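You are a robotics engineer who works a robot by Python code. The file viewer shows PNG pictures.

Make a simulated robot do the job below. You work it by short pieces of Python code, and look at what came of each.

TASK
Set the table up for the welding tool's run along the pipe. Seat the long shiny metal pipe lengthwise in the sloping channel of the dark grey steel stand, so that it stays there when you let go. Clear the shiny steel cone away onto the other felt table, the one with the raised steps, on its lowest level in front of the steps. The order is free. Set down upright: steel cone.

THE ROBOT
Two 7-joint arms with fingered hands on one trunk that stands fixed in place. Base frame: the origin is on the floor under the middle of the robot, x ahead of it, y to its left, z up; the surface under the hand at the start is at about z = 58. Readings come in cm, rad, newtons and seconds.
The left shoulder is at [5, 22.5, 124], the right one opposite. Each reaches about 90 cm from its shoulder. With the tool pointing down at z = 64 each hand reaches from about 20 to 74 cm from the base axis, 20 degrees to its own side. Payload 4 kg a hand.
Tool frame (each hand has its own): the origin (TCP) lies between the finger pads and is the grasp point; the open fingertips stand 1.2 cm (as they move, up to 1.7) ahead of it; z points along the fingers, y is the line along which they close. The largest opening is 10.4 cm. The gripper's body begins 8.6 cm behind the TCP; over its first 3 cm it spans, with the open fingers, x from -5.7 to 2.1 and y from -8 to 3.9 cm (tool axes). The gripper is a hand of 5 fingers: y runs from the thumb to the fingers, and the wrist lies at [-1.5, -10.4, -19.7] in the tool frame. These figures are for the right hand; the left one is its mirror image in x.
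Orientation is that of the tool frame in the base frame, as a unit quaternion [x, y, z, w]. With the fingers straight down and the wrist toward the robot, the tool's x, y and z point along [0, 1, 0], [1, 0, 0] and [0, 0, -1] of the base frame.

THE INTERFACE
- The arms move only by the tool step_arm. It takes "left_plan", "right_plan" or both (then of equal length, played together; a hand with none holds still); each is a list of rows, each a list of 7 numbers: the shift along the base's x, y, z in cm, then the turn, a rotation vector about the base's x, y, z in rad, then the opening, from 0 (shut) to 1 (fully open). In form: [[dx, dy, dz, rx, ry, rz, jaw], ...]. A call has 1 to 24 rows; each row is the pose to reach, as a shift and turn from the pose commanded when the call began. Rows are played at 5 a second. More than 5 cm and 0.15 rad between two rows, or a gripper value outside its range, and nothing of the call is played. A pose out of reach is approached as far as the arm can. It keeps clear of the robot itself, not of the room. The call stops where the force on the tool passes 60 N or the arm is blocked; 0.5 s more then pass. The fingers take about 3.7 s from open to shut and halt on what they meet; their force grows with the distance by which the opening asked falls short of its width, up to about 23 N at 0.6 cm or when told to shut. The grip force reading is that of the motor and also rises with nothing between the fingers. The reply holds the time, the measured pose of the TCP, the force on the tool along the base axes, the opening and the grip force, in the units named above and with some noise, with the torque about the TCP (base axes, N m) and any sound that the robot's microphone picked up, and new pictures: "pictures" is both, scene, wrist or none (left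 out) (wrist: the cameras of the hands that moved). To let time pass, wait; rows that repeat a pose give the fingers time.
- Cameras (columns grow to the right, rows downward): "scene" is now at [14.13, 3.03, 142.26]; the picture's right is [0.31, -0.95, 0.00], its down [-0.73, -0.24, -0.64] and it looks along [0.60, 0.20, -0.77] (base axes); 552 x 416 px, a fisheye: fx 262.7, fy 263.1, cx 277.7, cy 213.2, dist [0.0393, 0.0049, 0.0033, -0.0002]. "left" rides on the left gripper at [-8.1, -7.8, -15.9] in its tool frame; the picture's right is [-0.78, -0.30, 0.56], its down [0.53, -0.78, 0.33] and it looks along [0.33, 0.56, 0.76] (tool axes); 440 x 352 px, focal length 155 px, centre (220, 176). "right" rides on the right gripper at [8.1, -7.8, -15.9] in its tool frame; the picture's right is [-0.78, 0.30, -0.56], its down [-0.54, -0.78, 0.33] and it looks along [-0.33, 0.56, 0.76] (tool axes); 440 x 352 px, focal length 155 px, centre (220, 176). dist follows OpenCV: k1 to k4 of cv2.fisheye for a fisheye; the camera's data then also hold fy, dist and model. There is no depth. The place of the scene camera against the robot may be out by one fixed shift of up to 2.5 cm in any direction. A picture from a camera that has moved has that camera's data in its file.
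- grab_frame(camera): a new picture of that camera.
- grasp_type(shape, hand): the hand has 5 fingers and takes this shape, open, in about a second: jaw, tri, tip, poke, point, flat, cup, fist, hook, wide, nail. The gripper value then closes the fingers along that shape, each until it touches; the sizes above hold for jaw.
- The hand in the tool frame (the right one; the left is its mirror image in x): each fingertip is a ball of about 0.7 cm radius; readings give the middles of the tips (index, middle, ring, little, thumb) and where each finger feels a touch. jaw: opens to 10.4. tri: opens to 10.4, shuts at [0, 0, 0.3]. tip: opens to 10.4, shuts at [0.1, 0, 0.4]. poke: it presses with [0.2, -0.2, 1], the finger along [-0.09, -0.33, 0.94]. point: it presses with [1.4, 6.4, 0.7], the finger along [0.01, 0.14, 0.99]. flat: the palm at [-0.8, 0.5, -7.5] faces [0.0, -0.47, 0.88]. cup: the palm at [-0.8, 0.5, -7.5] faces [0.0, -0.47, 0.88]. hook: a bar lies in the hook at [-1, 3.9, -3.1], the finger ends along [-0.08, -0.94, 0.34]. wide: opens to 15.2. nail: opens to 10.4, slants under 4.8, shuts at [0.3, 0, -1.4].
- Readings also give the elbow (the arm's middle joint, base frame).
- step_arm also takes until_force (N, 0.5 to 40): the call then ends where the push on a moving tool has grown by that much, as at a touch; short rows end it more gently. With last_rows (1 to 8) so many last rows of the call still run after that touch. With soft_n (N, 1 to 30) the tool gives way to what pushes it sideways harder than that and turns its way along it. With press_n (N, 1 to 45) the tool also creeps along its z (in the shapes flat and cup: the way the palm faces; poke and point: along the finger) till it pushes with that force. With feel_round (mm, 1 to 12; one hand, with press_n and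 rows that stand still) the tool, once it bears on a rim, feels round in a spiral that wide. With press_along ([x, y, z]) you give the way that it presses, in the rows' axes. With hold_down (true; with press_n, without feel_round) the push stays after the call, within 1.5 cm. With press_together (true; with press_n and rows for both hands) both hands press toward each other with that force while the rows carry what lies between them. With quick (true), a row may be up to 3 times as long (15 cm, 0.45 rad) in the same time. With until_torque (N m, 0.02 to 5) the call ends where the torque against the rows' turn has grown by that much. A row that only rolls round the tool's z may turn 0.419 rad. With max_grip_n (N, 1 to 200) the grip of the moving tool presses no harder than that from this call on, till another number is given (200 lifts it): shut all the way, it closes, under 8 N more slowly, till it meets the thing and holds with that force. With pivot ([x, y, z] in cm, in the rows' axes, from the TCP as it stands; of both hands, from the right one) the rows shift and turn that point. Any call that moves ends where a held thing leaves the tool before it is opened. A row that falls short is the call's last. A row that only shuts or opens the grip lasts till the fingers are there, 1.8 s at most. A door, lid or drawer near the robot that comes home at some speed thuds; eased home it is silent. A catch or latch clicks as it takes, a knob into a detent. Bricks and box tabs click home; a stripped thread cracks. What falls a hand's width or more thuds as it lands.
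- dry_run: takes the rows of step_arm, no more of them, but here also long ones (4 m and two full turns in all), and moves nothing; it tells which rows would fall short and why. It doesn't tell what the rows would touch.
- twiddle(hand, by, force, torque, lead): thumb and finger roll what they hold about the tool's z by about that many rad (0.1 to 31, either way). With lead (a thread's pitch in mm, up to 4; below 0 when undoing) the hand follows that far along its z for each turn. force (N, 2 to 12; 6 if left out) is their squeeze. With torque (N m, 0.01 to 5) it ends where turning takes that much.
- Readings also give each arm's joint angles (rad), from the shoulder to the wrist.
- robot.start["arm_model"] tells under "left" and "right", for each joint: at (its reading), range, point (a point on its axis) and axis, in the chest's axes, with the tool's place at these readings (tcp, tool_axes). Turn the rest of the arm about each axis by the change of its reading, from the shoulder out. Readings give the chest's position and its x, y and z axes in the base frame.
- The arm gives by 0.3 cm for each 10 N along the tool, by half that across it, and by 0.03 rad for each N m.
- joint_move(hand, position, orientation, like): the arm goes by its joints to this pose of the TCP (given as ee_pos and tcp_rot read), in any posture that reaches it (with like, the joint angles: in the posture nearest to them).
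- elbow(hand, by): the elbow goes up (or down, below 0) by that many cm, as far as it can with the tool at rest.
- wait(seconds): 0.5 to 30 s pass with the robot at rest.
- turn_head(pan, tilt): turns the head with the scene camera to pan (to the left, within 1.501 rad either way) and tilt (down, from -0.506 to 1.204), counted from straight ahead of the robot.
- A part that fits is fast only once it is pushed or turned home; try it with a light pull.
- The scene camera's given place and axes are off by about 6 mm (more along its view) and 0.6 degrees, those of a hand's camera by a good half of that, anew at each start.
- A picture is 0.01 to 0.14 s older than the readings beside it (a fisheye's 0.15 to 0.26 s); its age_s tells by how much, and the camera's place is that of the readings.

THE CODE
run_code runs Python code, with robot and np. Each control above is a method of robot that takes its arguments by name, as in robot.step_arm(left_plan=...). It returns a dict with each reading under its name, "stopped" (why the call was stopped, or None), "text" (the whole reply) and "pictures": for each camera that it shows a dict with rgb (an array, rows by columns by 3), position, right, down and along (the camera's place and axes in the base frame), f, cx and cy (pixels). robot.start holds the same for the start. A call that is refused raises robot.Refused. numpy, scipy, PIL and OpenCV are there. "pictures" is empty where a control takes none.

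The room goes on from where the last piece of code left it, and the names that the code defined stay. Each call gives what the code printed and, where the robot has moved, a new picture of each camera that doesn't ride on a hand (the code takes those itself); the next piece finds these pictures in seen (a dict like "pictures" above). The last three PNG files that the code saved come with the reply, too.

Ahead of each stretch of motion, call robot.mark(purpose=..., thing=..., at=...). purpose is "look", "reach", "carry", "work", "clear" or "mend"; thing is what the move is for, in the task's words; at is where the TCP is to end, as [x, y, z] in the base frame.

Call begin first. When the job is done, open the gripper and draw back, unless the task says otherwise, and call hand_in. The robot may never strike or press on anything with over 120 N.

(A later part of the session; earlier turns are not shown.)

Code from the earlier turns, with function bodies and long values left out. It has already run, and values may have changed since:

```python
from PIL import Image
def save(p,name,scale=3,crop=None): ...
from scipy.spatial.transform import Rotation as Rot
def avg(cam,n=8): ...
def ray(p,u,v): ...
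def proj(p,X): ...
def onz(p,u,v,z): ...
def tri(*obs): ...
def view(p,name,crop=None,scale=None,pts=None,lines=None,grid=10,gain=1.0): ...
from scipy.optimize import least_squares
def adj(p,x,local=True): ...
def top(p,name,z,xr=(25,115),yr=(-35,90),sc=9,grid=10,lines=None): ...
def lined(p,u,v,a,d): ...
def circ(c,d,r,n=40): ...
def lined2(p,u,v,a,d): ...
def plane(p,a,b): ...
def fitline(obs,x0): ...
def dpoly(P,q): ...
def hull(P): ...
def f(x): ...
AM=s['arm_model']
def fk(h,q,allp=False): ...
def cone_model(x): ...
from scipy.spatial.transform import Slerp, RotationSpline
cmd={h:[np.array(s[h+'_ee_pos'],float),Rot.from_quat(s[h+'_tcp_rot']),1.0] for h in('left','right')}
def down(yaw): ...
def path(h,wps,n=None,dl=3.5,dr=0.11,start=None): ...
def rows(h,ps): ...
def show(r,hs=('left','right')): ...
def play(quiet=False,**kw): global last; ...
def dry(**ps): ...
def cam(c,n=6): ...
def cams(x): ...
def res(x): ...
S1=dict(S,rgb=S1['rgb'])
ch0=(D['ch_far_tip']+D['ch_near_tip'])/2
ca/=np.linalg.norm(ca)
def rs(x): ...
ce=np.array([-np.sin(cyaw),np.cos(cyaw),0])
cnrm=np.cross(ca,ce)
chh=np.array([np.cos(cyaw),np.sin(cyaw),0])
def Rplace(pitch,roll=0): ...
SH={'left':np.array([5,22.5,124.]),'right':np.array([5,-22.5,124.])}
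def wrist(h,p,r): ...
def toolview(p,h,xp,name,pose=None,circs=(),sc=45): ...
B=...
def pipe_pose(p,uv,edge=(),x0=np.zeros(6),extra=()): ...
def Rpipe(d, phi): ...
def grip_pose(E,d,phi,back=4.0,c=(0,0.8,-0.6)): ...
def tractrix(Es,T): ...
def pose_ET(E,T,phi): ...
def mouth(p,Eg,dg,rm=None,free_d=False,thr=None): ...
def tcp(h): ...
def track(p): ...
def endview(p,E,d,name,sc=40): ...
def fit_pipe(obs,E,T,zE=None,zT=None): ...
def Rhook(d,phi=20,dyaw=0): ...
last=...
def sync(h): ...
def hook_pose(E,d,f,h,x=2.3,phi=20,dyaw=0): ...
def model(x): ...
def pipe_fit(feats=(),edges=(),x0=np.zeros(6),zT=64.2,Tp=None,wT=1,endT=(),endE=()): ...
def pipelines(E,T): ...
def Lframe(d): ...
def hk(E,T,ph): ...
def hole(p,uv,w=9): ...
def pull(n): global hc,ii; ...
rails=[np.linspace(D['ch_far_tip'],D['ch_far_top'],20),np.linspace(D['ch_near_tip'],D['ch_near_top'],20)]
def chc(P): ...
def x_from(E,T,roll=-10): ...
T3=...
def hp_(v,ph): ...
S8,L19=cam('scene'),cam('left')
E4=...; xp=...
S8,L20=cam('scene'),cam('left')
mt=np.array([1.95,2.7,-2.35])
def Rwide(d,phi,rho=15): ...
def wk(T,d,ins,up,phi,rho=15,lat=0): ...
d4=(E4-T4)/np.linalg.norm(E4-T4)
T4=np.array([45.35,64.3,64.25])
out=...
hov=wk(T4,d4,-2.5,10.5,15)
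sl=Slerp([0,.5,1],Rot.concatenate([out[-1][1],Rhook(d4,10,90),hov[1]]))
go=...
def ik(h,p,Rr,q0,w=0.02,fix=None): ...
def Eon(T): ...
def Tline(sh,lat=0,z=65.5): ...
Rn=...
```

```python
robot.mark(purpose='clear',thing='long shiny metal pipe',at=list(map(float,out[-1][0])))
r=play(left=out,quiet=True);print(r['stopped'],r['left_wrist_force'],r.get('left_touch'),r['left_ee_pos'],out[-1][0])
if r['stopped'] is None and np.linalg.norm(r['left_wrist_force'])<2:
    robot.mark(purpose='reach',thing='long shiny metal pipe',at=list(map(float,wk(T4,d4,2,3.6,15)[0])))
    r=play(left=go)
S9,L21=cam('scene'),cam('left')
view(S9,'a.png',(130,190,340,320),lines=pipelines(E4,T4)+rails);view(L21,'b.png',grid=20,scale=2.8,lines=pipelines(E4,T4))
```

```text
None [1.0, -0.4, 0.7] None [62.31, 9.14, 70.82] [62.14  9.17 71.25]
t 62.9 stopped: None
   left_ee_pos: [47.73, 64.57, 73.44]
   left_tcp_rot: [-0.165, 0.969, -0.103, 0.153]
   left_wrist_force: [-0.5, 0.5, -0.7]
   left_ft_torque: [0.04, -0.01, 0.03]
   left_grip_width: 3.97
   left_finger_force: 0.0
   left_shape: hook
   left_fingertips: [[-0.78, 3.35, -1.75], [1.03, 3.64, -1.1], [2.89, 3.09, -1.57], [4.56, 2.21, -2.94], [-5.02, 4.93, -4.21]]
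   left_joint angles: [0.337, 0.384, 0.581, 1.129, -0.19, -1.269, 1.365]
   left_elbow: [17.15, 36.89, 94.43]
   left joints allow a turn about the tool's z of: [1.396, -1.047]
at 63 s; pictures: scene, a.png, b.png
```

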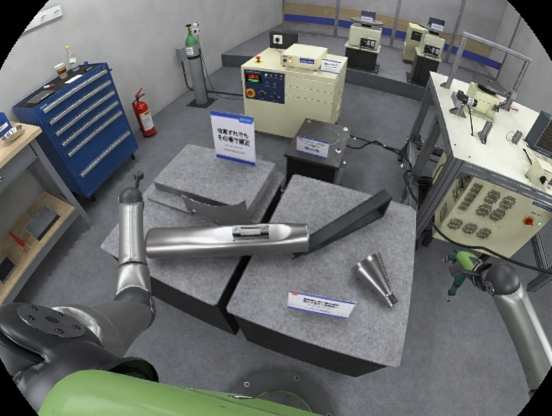

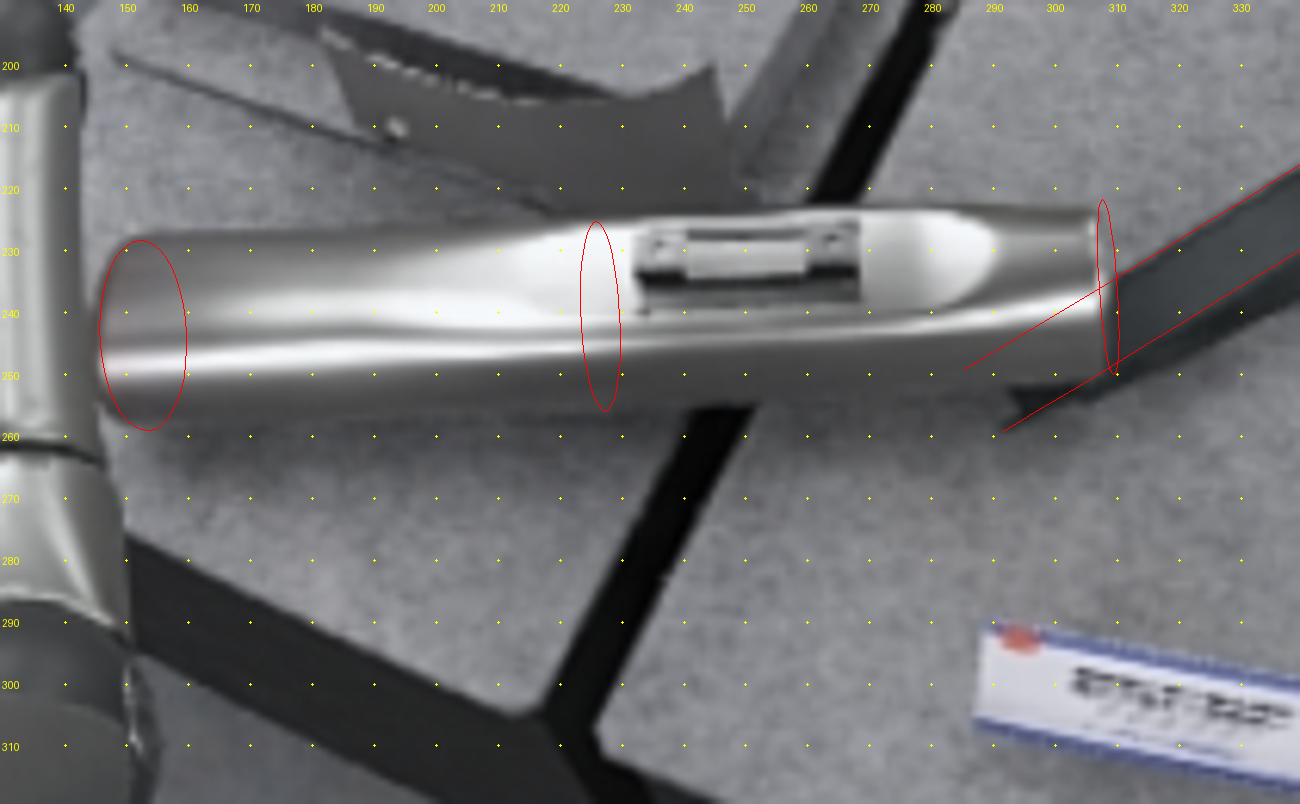

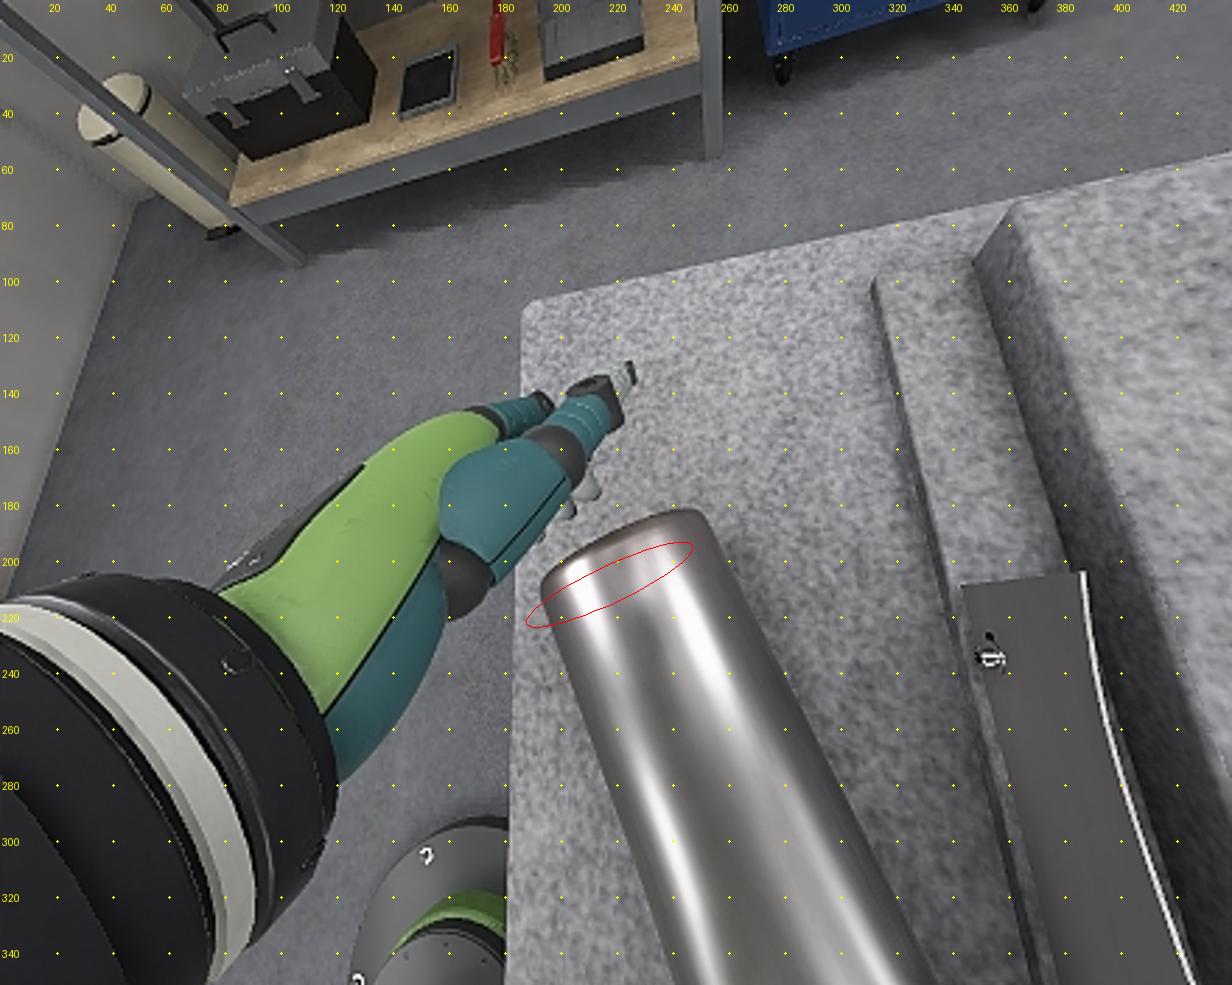

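```python
def ab(p,q,crop,name,sc=5,gain=1.5):
    a=[Image.fromarray(np.clip(z['rgb']*gain,0,255).astype(np.uint8)).crop(crop) for z in(p,q)];w,h=a[0].size
    im=Image.new('RGB',(w*sc,2*h*sc))
    for i in(0,1):im.paste(a[i].resize((w*sc,h*sc),Image.BICUBIC),(0,i*h*sc))
    im.save(name)
ab(S1,S9,(275,180,400,270),'a.png',6)
view(L21,'b.png',(180,170,280,270),gain=1.4,scale=10)
def f(x):
    E=np.array([x[0],9.7,66.7]);T=np.array([x[1],64,x[2]]);d=(T-E)/np.linalg.norm(T-E);r=[]
    for q,Ed in[(L21,[(194,217),(210,262),(225,305),(240,348),(256,192),(280,241),(305,292),(332,347)]),(S9,[(155,227.3),(200,225),(240,223.3),(280,222.3),(300,222.7),(155,259),(200,257.3),(245,255),(300,251.5)])]:
        for u,v in Ed:
            e,t=lined2(q,u,v,E,d);r.append(abs(e)-x[3]-x[4]*t)
    return r
o=least_squares(f,[66,45.5,64.2,5.06,.014]);print(o.x.round(3).tolist(),o.fun)
E5=np.array([o.x[0],9.7,66.7]);T_=np.array([o.x[1],64,o.x[2]]);d5=(E5-T_)/np.linalg.norm(E5-T_)
for uv in[(193,208),(197,202),(220,188),(240,181.5),(248,182),(252,185)]:print(lined2(L21,*uv,E5,-d5))
view(L21,'b.png',(180,170,280,270),gain=1.4,scale=10,lines=[circ(E5-d5*58.5,d5,5.75),circ(E5-d5*59.8,d5,5)])
```

```text
[65.757, 46.656, 63.184, 5.152, 0.017] [-0.13 -0.07  0.02  0.1   0.24 -0.   -0.2  -0.37 -0.16  0.21  0.35  0.19 -0.22  0.11  0.01 -0.05 -0.03]
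(np.float64(-5.6425976048317015), np.float64(60.425925977445694))
(np.float64(-4.578927027905063), np.float64(61.2881813196713))
(np.float64(0.5669640798471671), np.float64(62.21753257061383))
(np.float64(4.653821950152481), np.float64(61.52379933385982))
(np.float64(5.951915525500789), np.float64(60.63717692864147))
(np.float64(6.337904109435619), np.float64(59.74692990199898))
at 63 s; pictures: a.png, b.png
```

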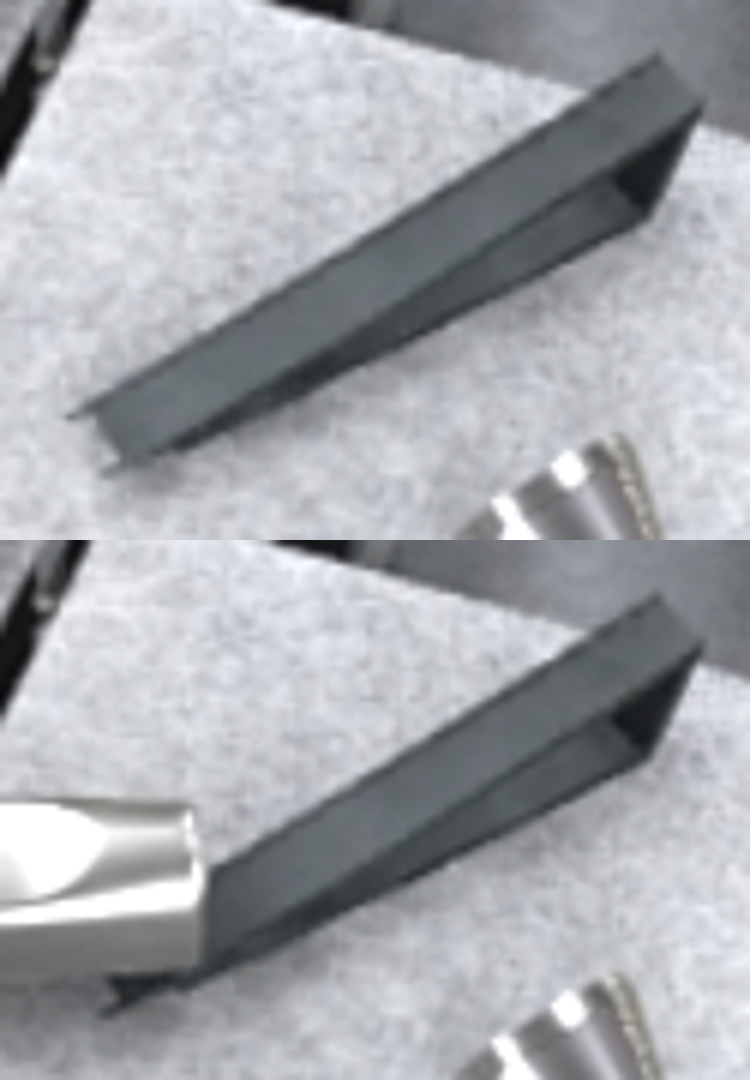

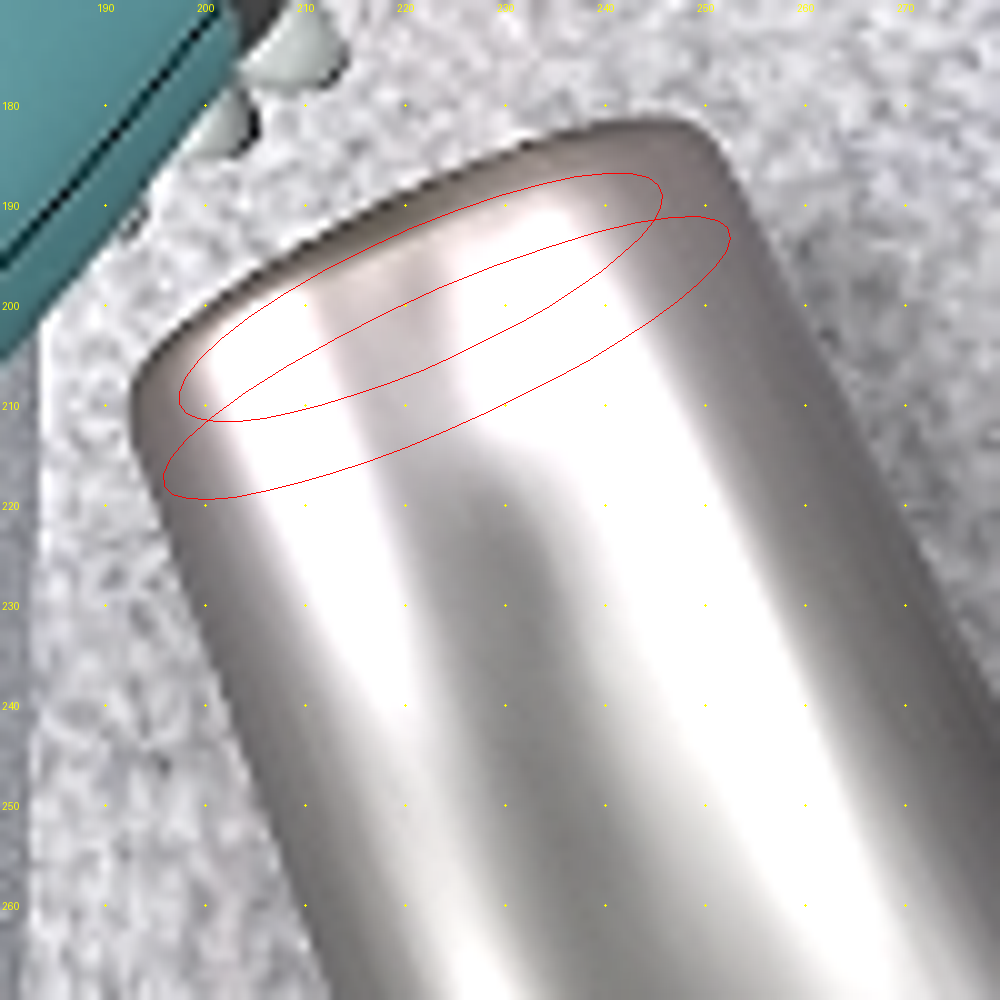

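```python
T5=np.array([45.7,66.3,64.05]);d5=(E5-T5)/np.linalg.norm(E5-T5)
print(tcp('left')[0]-cmd['left'][0])
robot.mark(purpose='reach',thing='long shiny metal pipe',at=list(map(float,wk(T5,d5,1.8,2.0,15)[0])))
r=play(left=path('left',[wk(T5,d5,-2.6,8.5,15),wk(T5,d5,-2.8,4,15),wk(T5,d5,-2.4,1.8,15)],dl=2),quiet=True);print(r['stopped'],r['left_wrist_force'],r.get('left_touch'))
r=play(left=path('left',[wk(T5,d5,1.8,1.9,15)],dl=.4),until_force=2.5)
P,Rt=tcp('left');print('m',Lframe(d5).T@(P+Rt.apply(mt)-T5),[Lframe(d5).T@(P+Rt.apply(t)-T5) for t in r.get('left_touch',[]) if t])
L22=cam('left');view(L22,'b.png',grid=20,scale=2.8,lines=[circ(T5,d5,5.8)])
```

```text
[-0.02  0.13 -0.3 ]
None [-0.1, 0.8, 0.7] None
t 66.6 stopped: stopped in row 9 (left hand): the force on the tool changed by as much as was asked; the commanded pose now lies on the row's line, as far along as the tool got
   left_ee_pos: [49.11, 63.61, 64.48]
   left_tcp_rot: [-0.152, 0.971, -0.105, 0.151]
   left_wrist_force: [-0.2, 2.7, -0.8]
   left_ft_torque: [-0.04, -0.08, -0.12]
   left_grip_width: 3.97
   left_finger_force: 0.0
   left_shape: hook
   left_fingertips: [[-0.78, 3.35, -1.75], [1.03, 3.64, -1.1], [2.89, 3.09, -1.57], [4.69, 2.2, -3.02], [-5.02, 4.93, -4.21]]
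   left_touch: [-, -, -, [5.08, 3.2, -4.01], -]
   left_joint angles: [0.422, 0.393, 0.538, 0.747, -0.248, -0.967, 1.44]
   left_elbow: [19.82, 36.9, 95.74]
   left joints allow a turn about the tool's z of: [1.047, -0.349]
   stopped in row 9 (left hand): the force on the tool changed by as much as was asked; the commanded pose now lies on the row's line, as far along as the tool got
m [0.47 0.01 1.44] [array([-0.43, -3.4 ,  2.04])]
at 67 s; pictures: scene, b.png
```

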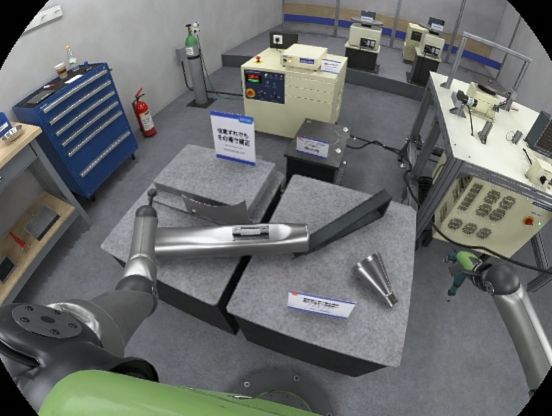

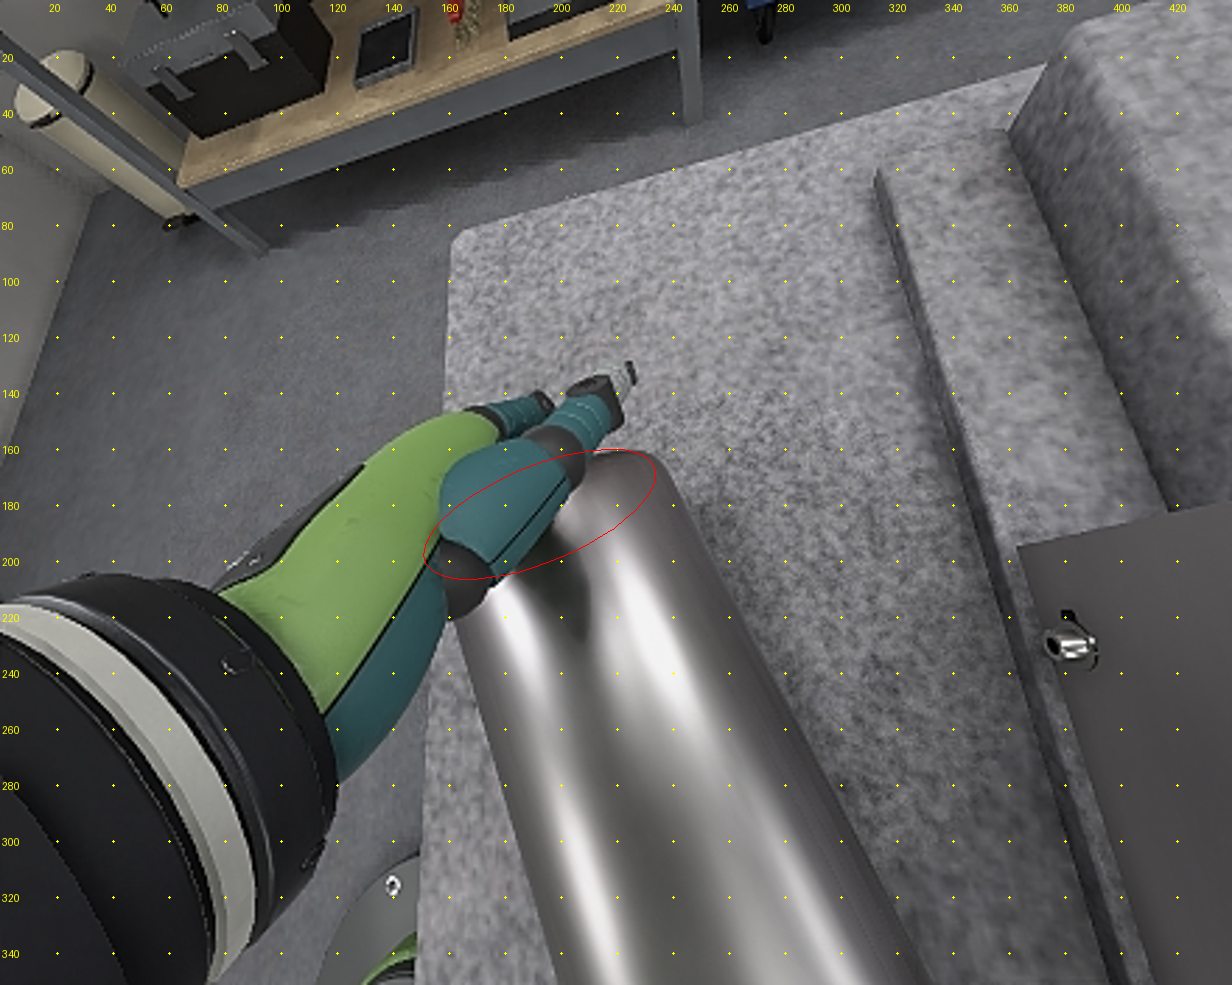

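```python
F5=Lframe(d5);T5=T5+F5@[-0.4,0.5,0];d5=(E5-T5)/np.linalg.norm(E5-T5);F5=Lframe(d5)
def rel(T,d):
    P,Rt=tcp('left');F=Lframe(d);print('m',F.T@(P+Rt.apply(mt)-T),'touch',[F.T@(P+Rt.apply(t)-T) for t in (last.get('left_touch') or []) if t],'F',F.T@last['left_wrist_force'])
r=play(left=path('left',[wk(T5,d5,1.0,1.5,15),wk(T5,d5,2.4,1.7,15)],dl=.3),until_force=2.5);rel(T5,d5)
```

```text
t 68.2 stopped: stopped in row 5 (left hand): the force on the tool changed by as much as was asked; the commanded pose now lies on the row's line, as far along as the tool got
   left_ee_pos: [49.84, 63.53, 64.69]
   left_tcp_rot: [-0.144, 0.972, -0.109, 0.154]
   left_wrist_force: [0.0, 2.2, -1.0]
   left_ft_torque: [-0.09, -0.15, -0.11]
   left_grip_width: 3.97
   left_finger_force: 0.1
   left_shape: hook
   left_fingertips: [[-0.78, 3.35, -1.75], [1.03, 3.64, -1.1], [2.89, 3.09, -1.57], [4.67, 2.03, -3.14], [-5.02, 4.93, -4.21]]
   left_touch: [-, -, -, [5.07, 3.44, -4.38], -]
   left_joint angles: [0.443, 0.4, 0.532, 0.719, -0.241, -0.951, 1.424]
   left_elbow: [20.28, 37.39, 95.85]
   left joints allow a turn about the tool's z of: [1.047, -0.349]
   stopped in row 5 (left hand): the force on the tool changed by as much as was asked; the commanded pose now lies on the row's line, as far along as the tool got
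m [1.14 0.22 1.61] touch [array([-0.11, -3.25,  2.47])] F [-2.08  0.72 -1.  ]
at 68 s; pictures: scene
```

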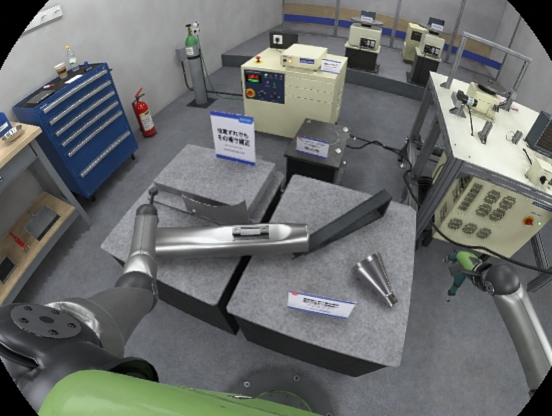

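```python
robot.mark(purpose='carry',thing='long shiny metal pipe',at=[60,17,67])
ps=[wk(T5,d5,1.15,1.55,19,15.5,.15),wk(T5,d5,1.35,1.6,23,16,.1),wk(T5,d5,1.55,1.7,27,16.5,.1),wk(T5,d5,1.75,1.9,30,17,.1),wk(T5,d5,1.85,2.5,30,17,.1),wk(T5,d5,1.9,3.1,30,17,.1),wk(T5,d5,1.9,3.7,30,17,.1),wk(T5,d5,1.9,4.1,30,17,.1)]
r=play(left=ps);rel(T5,d5)
S10,L23=cam('scene'),cam('left')
view(S10,'a.png',(130,190,340,320),lines=pipelines(E5,T5)+rails);view(L23,'b.png',grid=20,scale=2.8,lines=[circ(T5,d5,5.8)])
```

```text
t 70.2 stopped: None
   left_ee_pos: [49.7, 62.32, 67.74]
   left_tcp_rot: [-0.118, 0.947, -0.237, 0.182]
   left_wrist_force: [-0.6, 4.8, -9.8]
   left_ft_torque: [-0.36, -0.5, -0.22]
   left_grip_width: 3.99
   left_finger_force: 0.1
   left_shape: hook
   left_fingertips: [[-0.8, 3.38, -1.59], [1.03, 3.64, -1.1], [2.89, 3.09, -1.57], [4.7, 2.19, -2.99], [-5.02, 4.93, -4.21]]
   left_touch: [[-1.21, 4.56, -2.84], -, -, [5.06, 3.46, -4.49], -]
   left_joint angles: [0.41, 0.424, 0.667, 0.831, 0.082, -1.1, 1.129]
   left_elbow: [18.89, 37.97, 95.82]
   left joints allow a turn about the tool's z of: [1.396, -0.524]
m [ 1.94 -0.05  3.73] touch [array([0.1 , 3.13, 4.13]), array([ 0.18, -3.44,  4.22])] F [-4.73  1.   -9.8 ]
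at 70 s; pictures: scene, a.png, b.png
```

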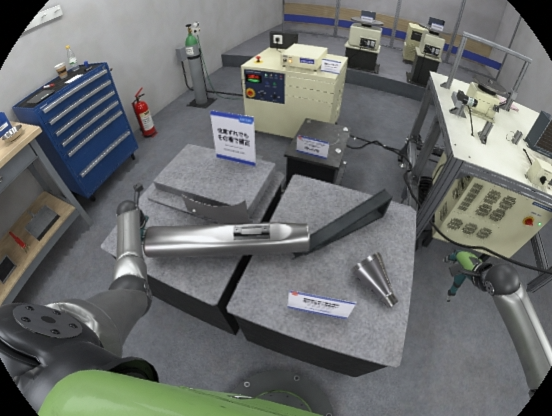

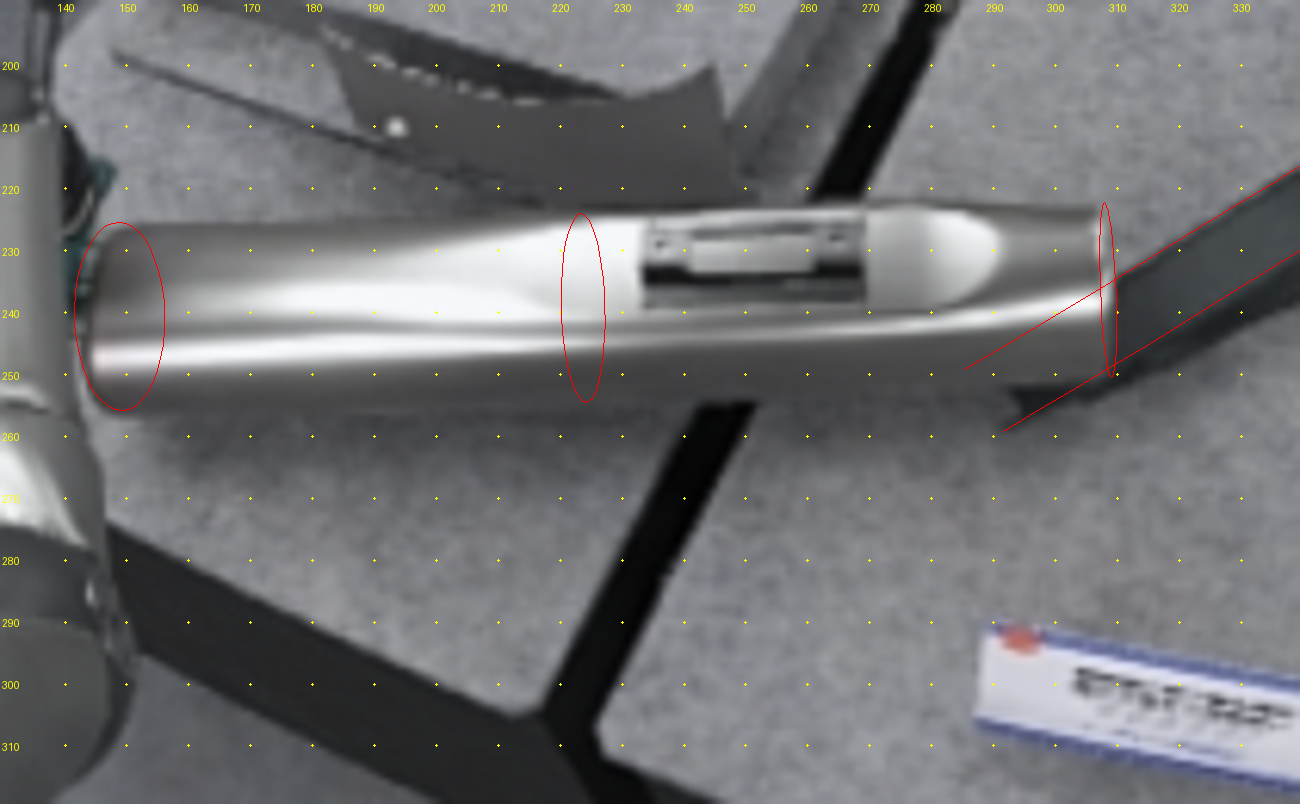

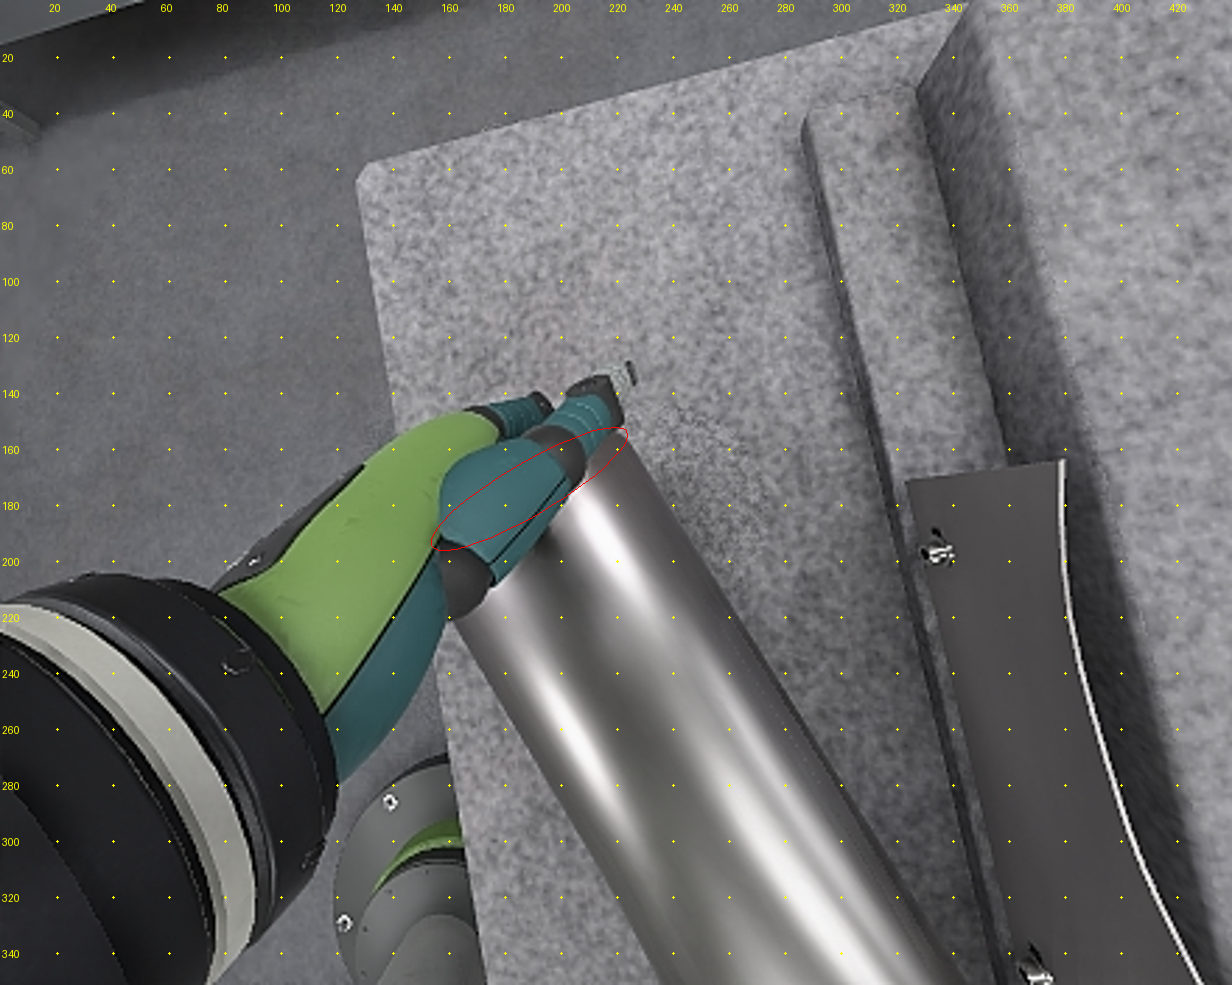

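```python
from scipy.optimize import brentq
T6=T5+F5@[.15,-.15,1.0];LP=60.2
def Eon(T):
    g=lambda s_:np.linalg.norm(ch0+ca*s_+cnrm*4.95-ce*.25-T)-LP
    s_=brentq(g,-5,70);return ch0+ca*s_+cnrm*4.95-ce*.25
def wpose(T,phi=30):
    E=Eon(T);return wk(T,(E-T)/LP,1.75,3.1,phi,17,.25)
print(wpose(T6)[0]-cmd['left'][0],(T6-ch0)@chh,(T6-ch0)@ce)
def bez(P,n):
    u=np.linspace(0,1,400)[:,None];c=(1-u)**3*P[0]+3*(1-u)**2*u*P[1]+3*(1-u)*u**2*P[2]+u**3*P[3]
    l=np.r_[0,np.cumsum(np.linalg.norm(np.diff(c,axis=0),axis=1))];w=np.arange(1,n+1)/n;w=.6*w+.4*(3*w**2-2*w**3)
    return np.c_[[np.interp(w*l[-1],l,c[:,i]) for i in range(3)]].T
TT=bez([T6,Tline(-51,13,65.2),Tline(-49,0,65.2),Tline(-38,0,65.2)],24)
print(np.array([[chc(Eon(T))[0],np.degrees(np.arcsin(((T-ch0)@ce+.25)/LP))] for T in TT[::3]]).T)
ps=[wpose(T) for T in TT];r=dry(left=ps[::2]+[wpose(Tline(sh,0,z)) for sh,z in((-25,65.2),(-10,65.2),(-5.7,63.8))])
if 'every row' in r['text']:
    r=play(left=ps);rel(TT[-1],Eon(TT[-1])-TT[-1])
    S11,L24,R3=cam('scene'),cam('left'),cam('right')
    view(S11,'a.png',(160,170,400,320),lines=pipelines(Eon(TT[-1]),TT[-1])+rails);view(R3,'r.png',(0,0,220,120),lines=rails+pipelines(Eon(TT[-1]),TT[-1]))
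```

```text
[0.02 0.02 0.  ] -46.545659292914856 26.199471540637276
[[ 9.16  9.7  10.43 11.44 12.93 15.25 18.56 22.06]
 [25.18 21.82 17.67 13.07  8.37  4.15  1.26  0.13]]
every row is in reach
left fingertips at the last pose, as now bent (base frame): [[59.8, 20.4, 66.8], [58.7, 19.3, 65.8], [57.4, 17.6, 65.9], [56.0, 16.0, 67.0], [60.5, 24.7, 69.5]]
t 75.5 stopped: None
   left_ee_pos: [38.61, 39.67, 67.56]
   left_tcp_rot: [-0.335, 0.895, -0.187, 0.226]
   left_wrist_force: [-4.1, 2.8, -10.3]
   left_ft_torque: [-0.2, -0.54, -0.18]
   left_grip_width: 3.97
   left_finger_force: 0.0
   left_shape: hook
   left_fingertips: [[-0.74, 3.26, -1.79], [1.03, 3.64, -1.1], [2.89, 3.09, -1.57], [4.71, 2.12, -3.05], [-5.02, 4.93, -4.21]]
   left_touch: [[-1.3, 4.55, -2.74], -, -, [5.08, 3.47, -4.5], -]
   left_joint angles: [-0.206, 0.201, 0.187, 1.759, -0.035, -1.435, 2.255]
   left_elbow: [0.0, 30.0, 90.13]
   left joints allow a turn about the tool's z of: [6.283, -1.745]
m [1.66 0.02 2.45] touch [array([-0.14,  3.31,  2.78]), array([-0.09, -3.39,  2.98])] F [ -4.89  -0.88 -10.3 ]
at 75 s; pictures: scene, a.png, r.png
```

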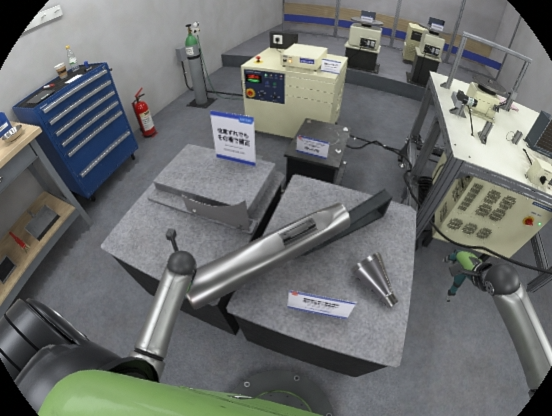

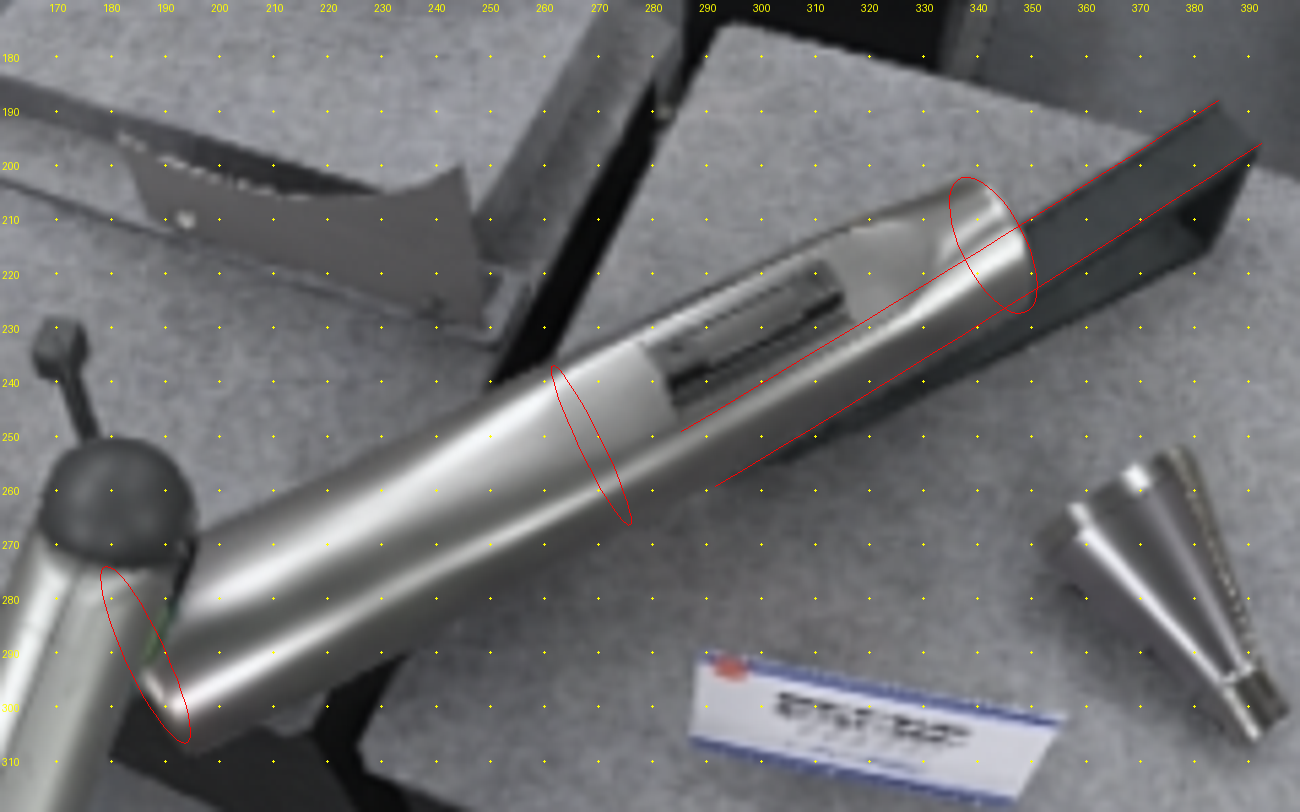

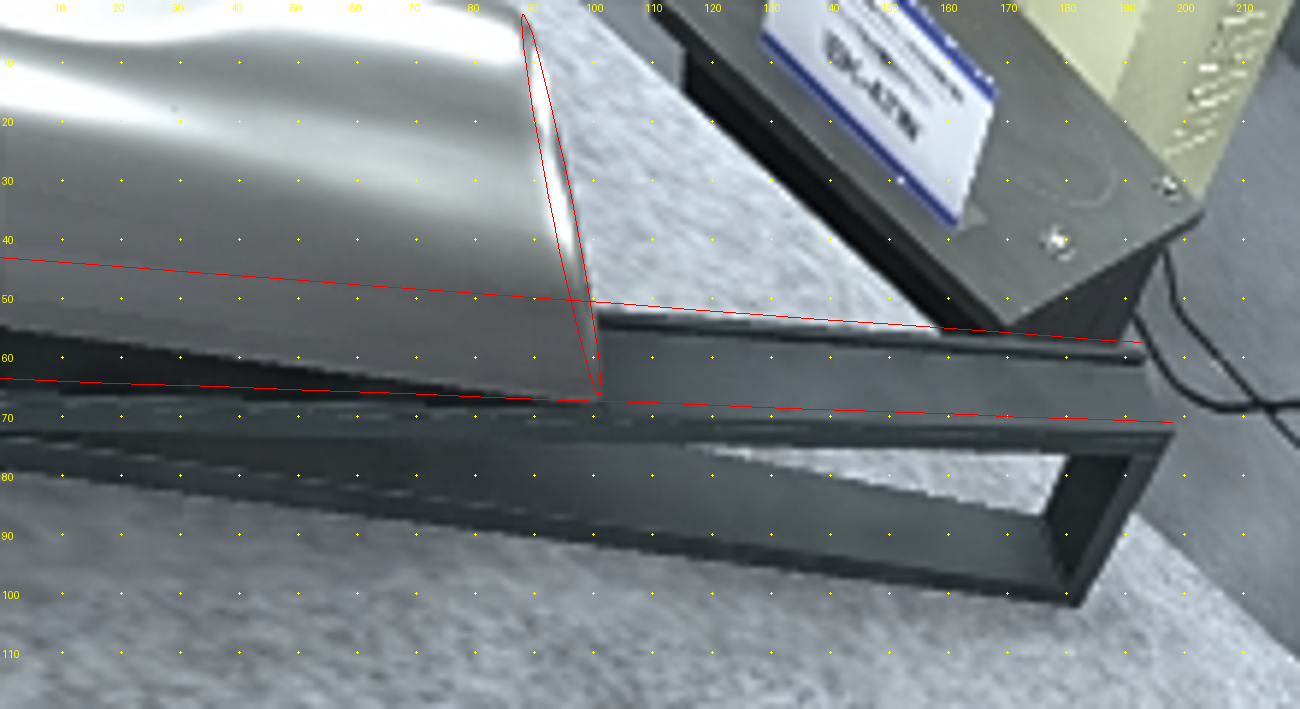

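```python
u=np.arange(1,25)/24;u=.6*u+.4*(3*u**2-2*u**3)
TT=[Tline(-38+v*32.0,0,65.2-.3*v) for v in u]
ps=[wpose(T,30+4*v) for T,v in zip(TT,u)]
robot.mark(purpose='work',thing='long shiny metal pipe',at=list(map(float,ps[-1][0]-[0,0,1.5])))
r=play(left=ps,until_force=10);rel(TT[-1],Eon(TT[-1])-TT[-1])
S12,L25,R4=cam('scene'),cam('left'),cam('right');ln=pipelines(Eon(TT[-1]),TT[-1])+rails
view(S12,'a.png',(230,140,440,300),lines=ln);view(R4,'r.png',(0,0,260,120),lines=ln);view(L25,'b.png',grid=20,scale=2.8,lines=ln)
```

```text
t 88.8 stopped: None
   left_ee_pos: [61.18, 17.66, 67.78]
   left_tcp_rot: [-0.326, 0.89, -0.213, 0.238]
   left_wrist_force: [-5.6, 4.8, -10.3]
   left_ft_torque: [-0.17, -0.56, -0.22]
   left_grip_width: 3.99
   left_finger_force: 0.0
   left_shape: hook
   left_fingertips: [[-0.74, 3.26, -1.79], [1.03, 3.64, -1.1], [2.89, 3.09, -1.57], [4.92, 2.0, -3.02], [-5.02, 4.93, -4.21]]
   left_touch: [[-1.28, 4.62, -2.6], -, -, [5.56, 3.25, -4.49], -]
   left_joint angles: [0.457, -0.024, -0.258, 1.035, -0.188, -1.384, 2.641]
   left_elbow: [22.0, 21.37, 93.44]
   left joints allow a turn about the tool's z of: [3.84, -2.269]
m [1.15 0.27 2.75] touch [array([-0.58,  3.61,  2.85]), array([-0.51, -3.61,  3.14])] F [ -7.36  -0.51 -10.3 ]
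at 89 s; pictures: scene, a.png, r.png, b.png
```

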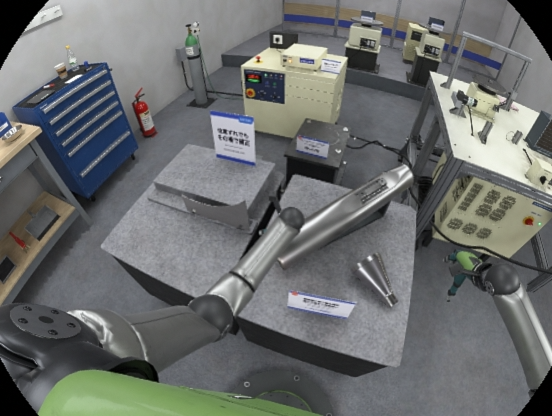

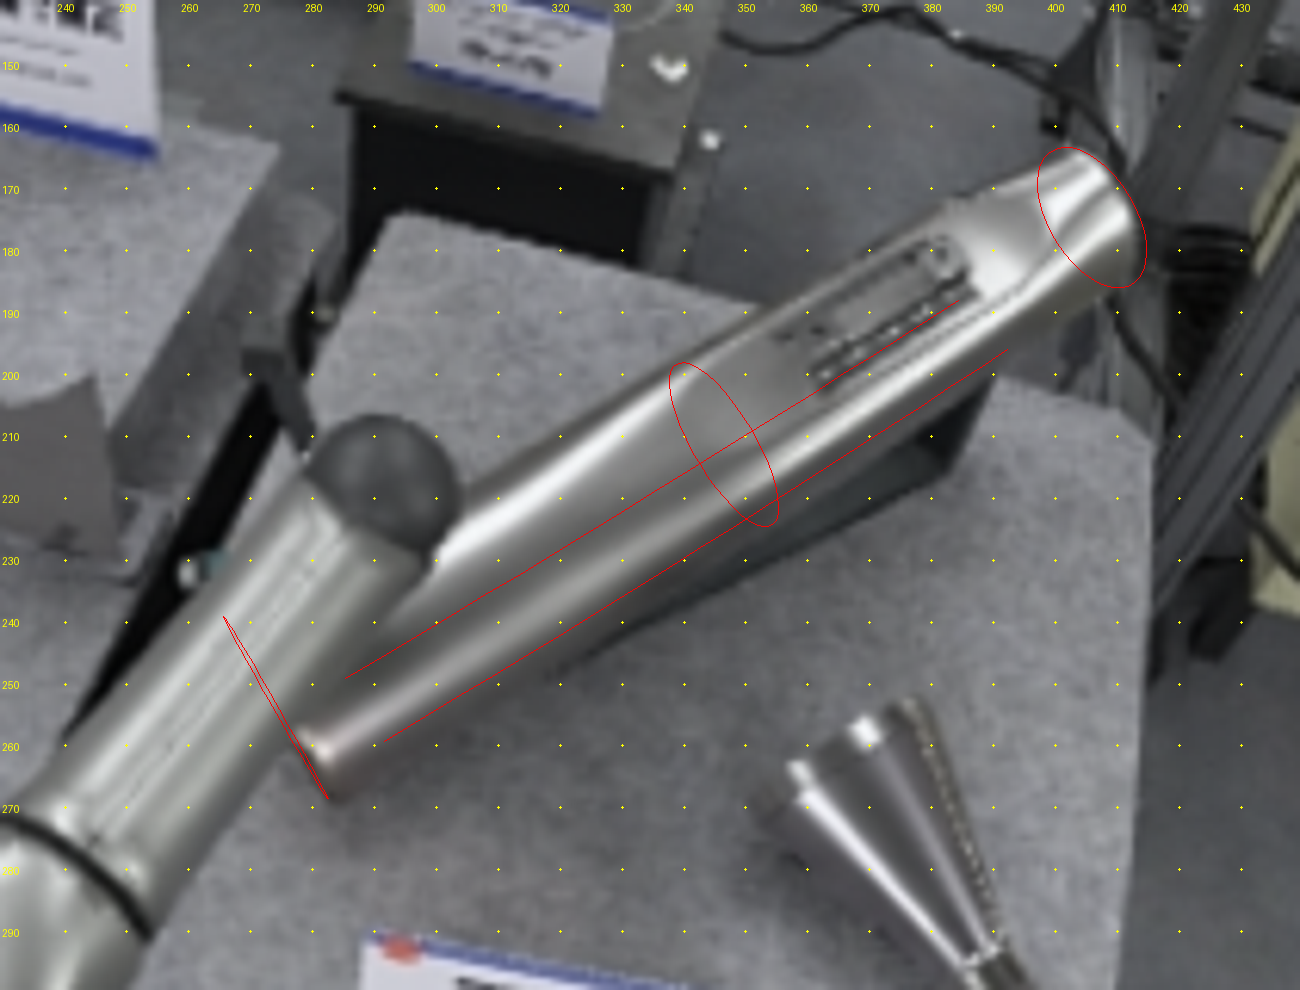

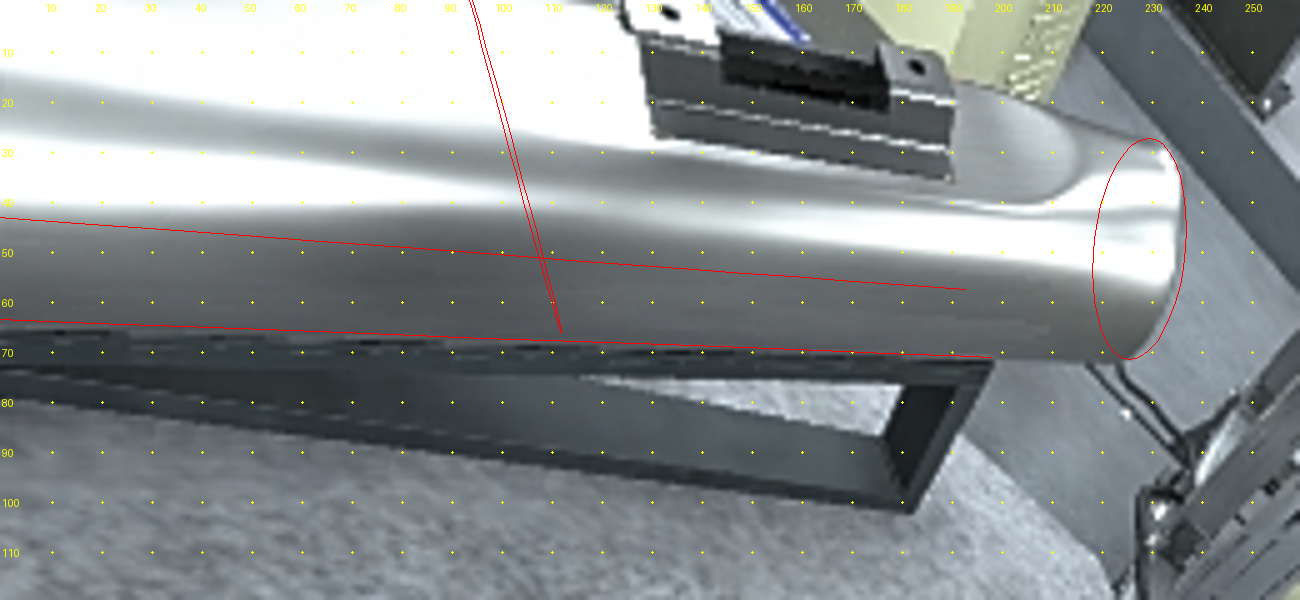

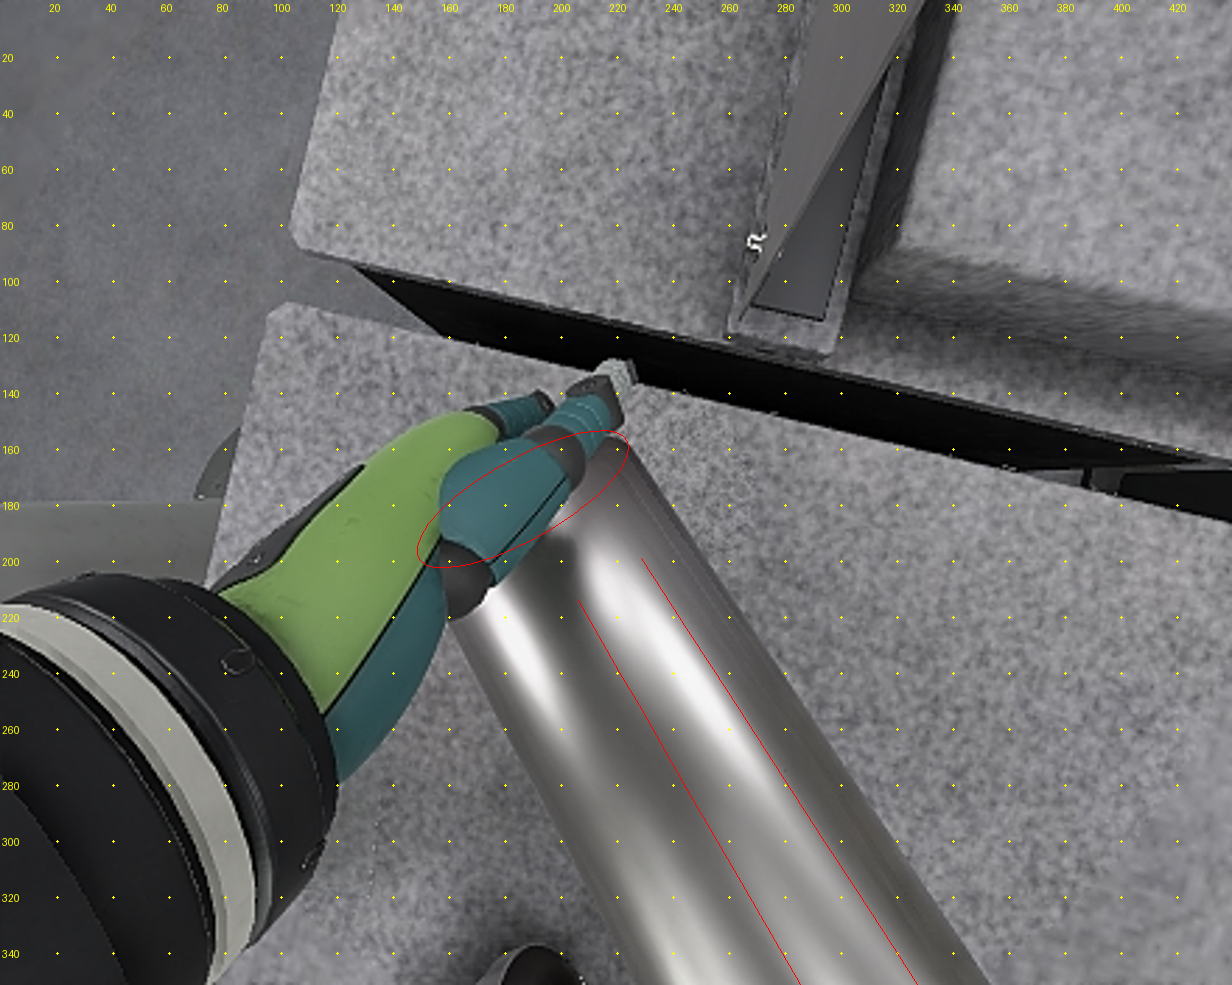

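```python
ps=[wpose(Tline(sh,0,z),ph) for sh,z,ph in((-5.7,64.6,34),(-5.5,64.2,34),(-5.5,63.8,34),(-5.6,63.4,34),(-5.9,63.0,33),(-6.3,62.7,32),(-6.6,62.5,31))]
r=play(left=ps);Tn=Tline(-6,0,63.9);rel(Tn,ca)
S13,L26,R5=cam('scene'),cam('left'),cam('right');ln=pipelines(Eon(Tn),Tn)+rails
ab(R4,R5,(0,0,260,110),'r.png',5,1.3);view(L26,'b.png',grid=20,scale=2.5,lines=ln)
```

```text
t 90.7 stopped: None
   left_ee_pos: [61.21, 17.71, 65.77]
   left_tcp_rot: [-0.336, 0.895, -0.186, 0.228]
   left_wrist_force: [-0.1, 0.7, 0.1]
   left_ft_torque: [-0.01, -0.01, 0.01]
   left_grip_width: 3.98
   left_finger_force: 0.1
   left_shape: hook
   left_fingertips: [[-0.77, 3.28, -1.63], [1.03, 3.64, -1.1], [2.89, 3.09, -1.57], [4.86, 2.08, -2.98], [-5.02, 4.93, -4.21]]
   left_joint angles: [0.524, -0.012, -0.346, 0.887, -0.152, -1.363, 2.723]
   left_elbow: [24.09, 21.47, 94.71]
   left joints allow a turn about the tool's z of: [3.491, -2.094]
m [1.18 0.24 1.95] touch [] F [-0.56  0.43  0.1 ]
at 91 s; pictures: scene, r.png, b.png
```

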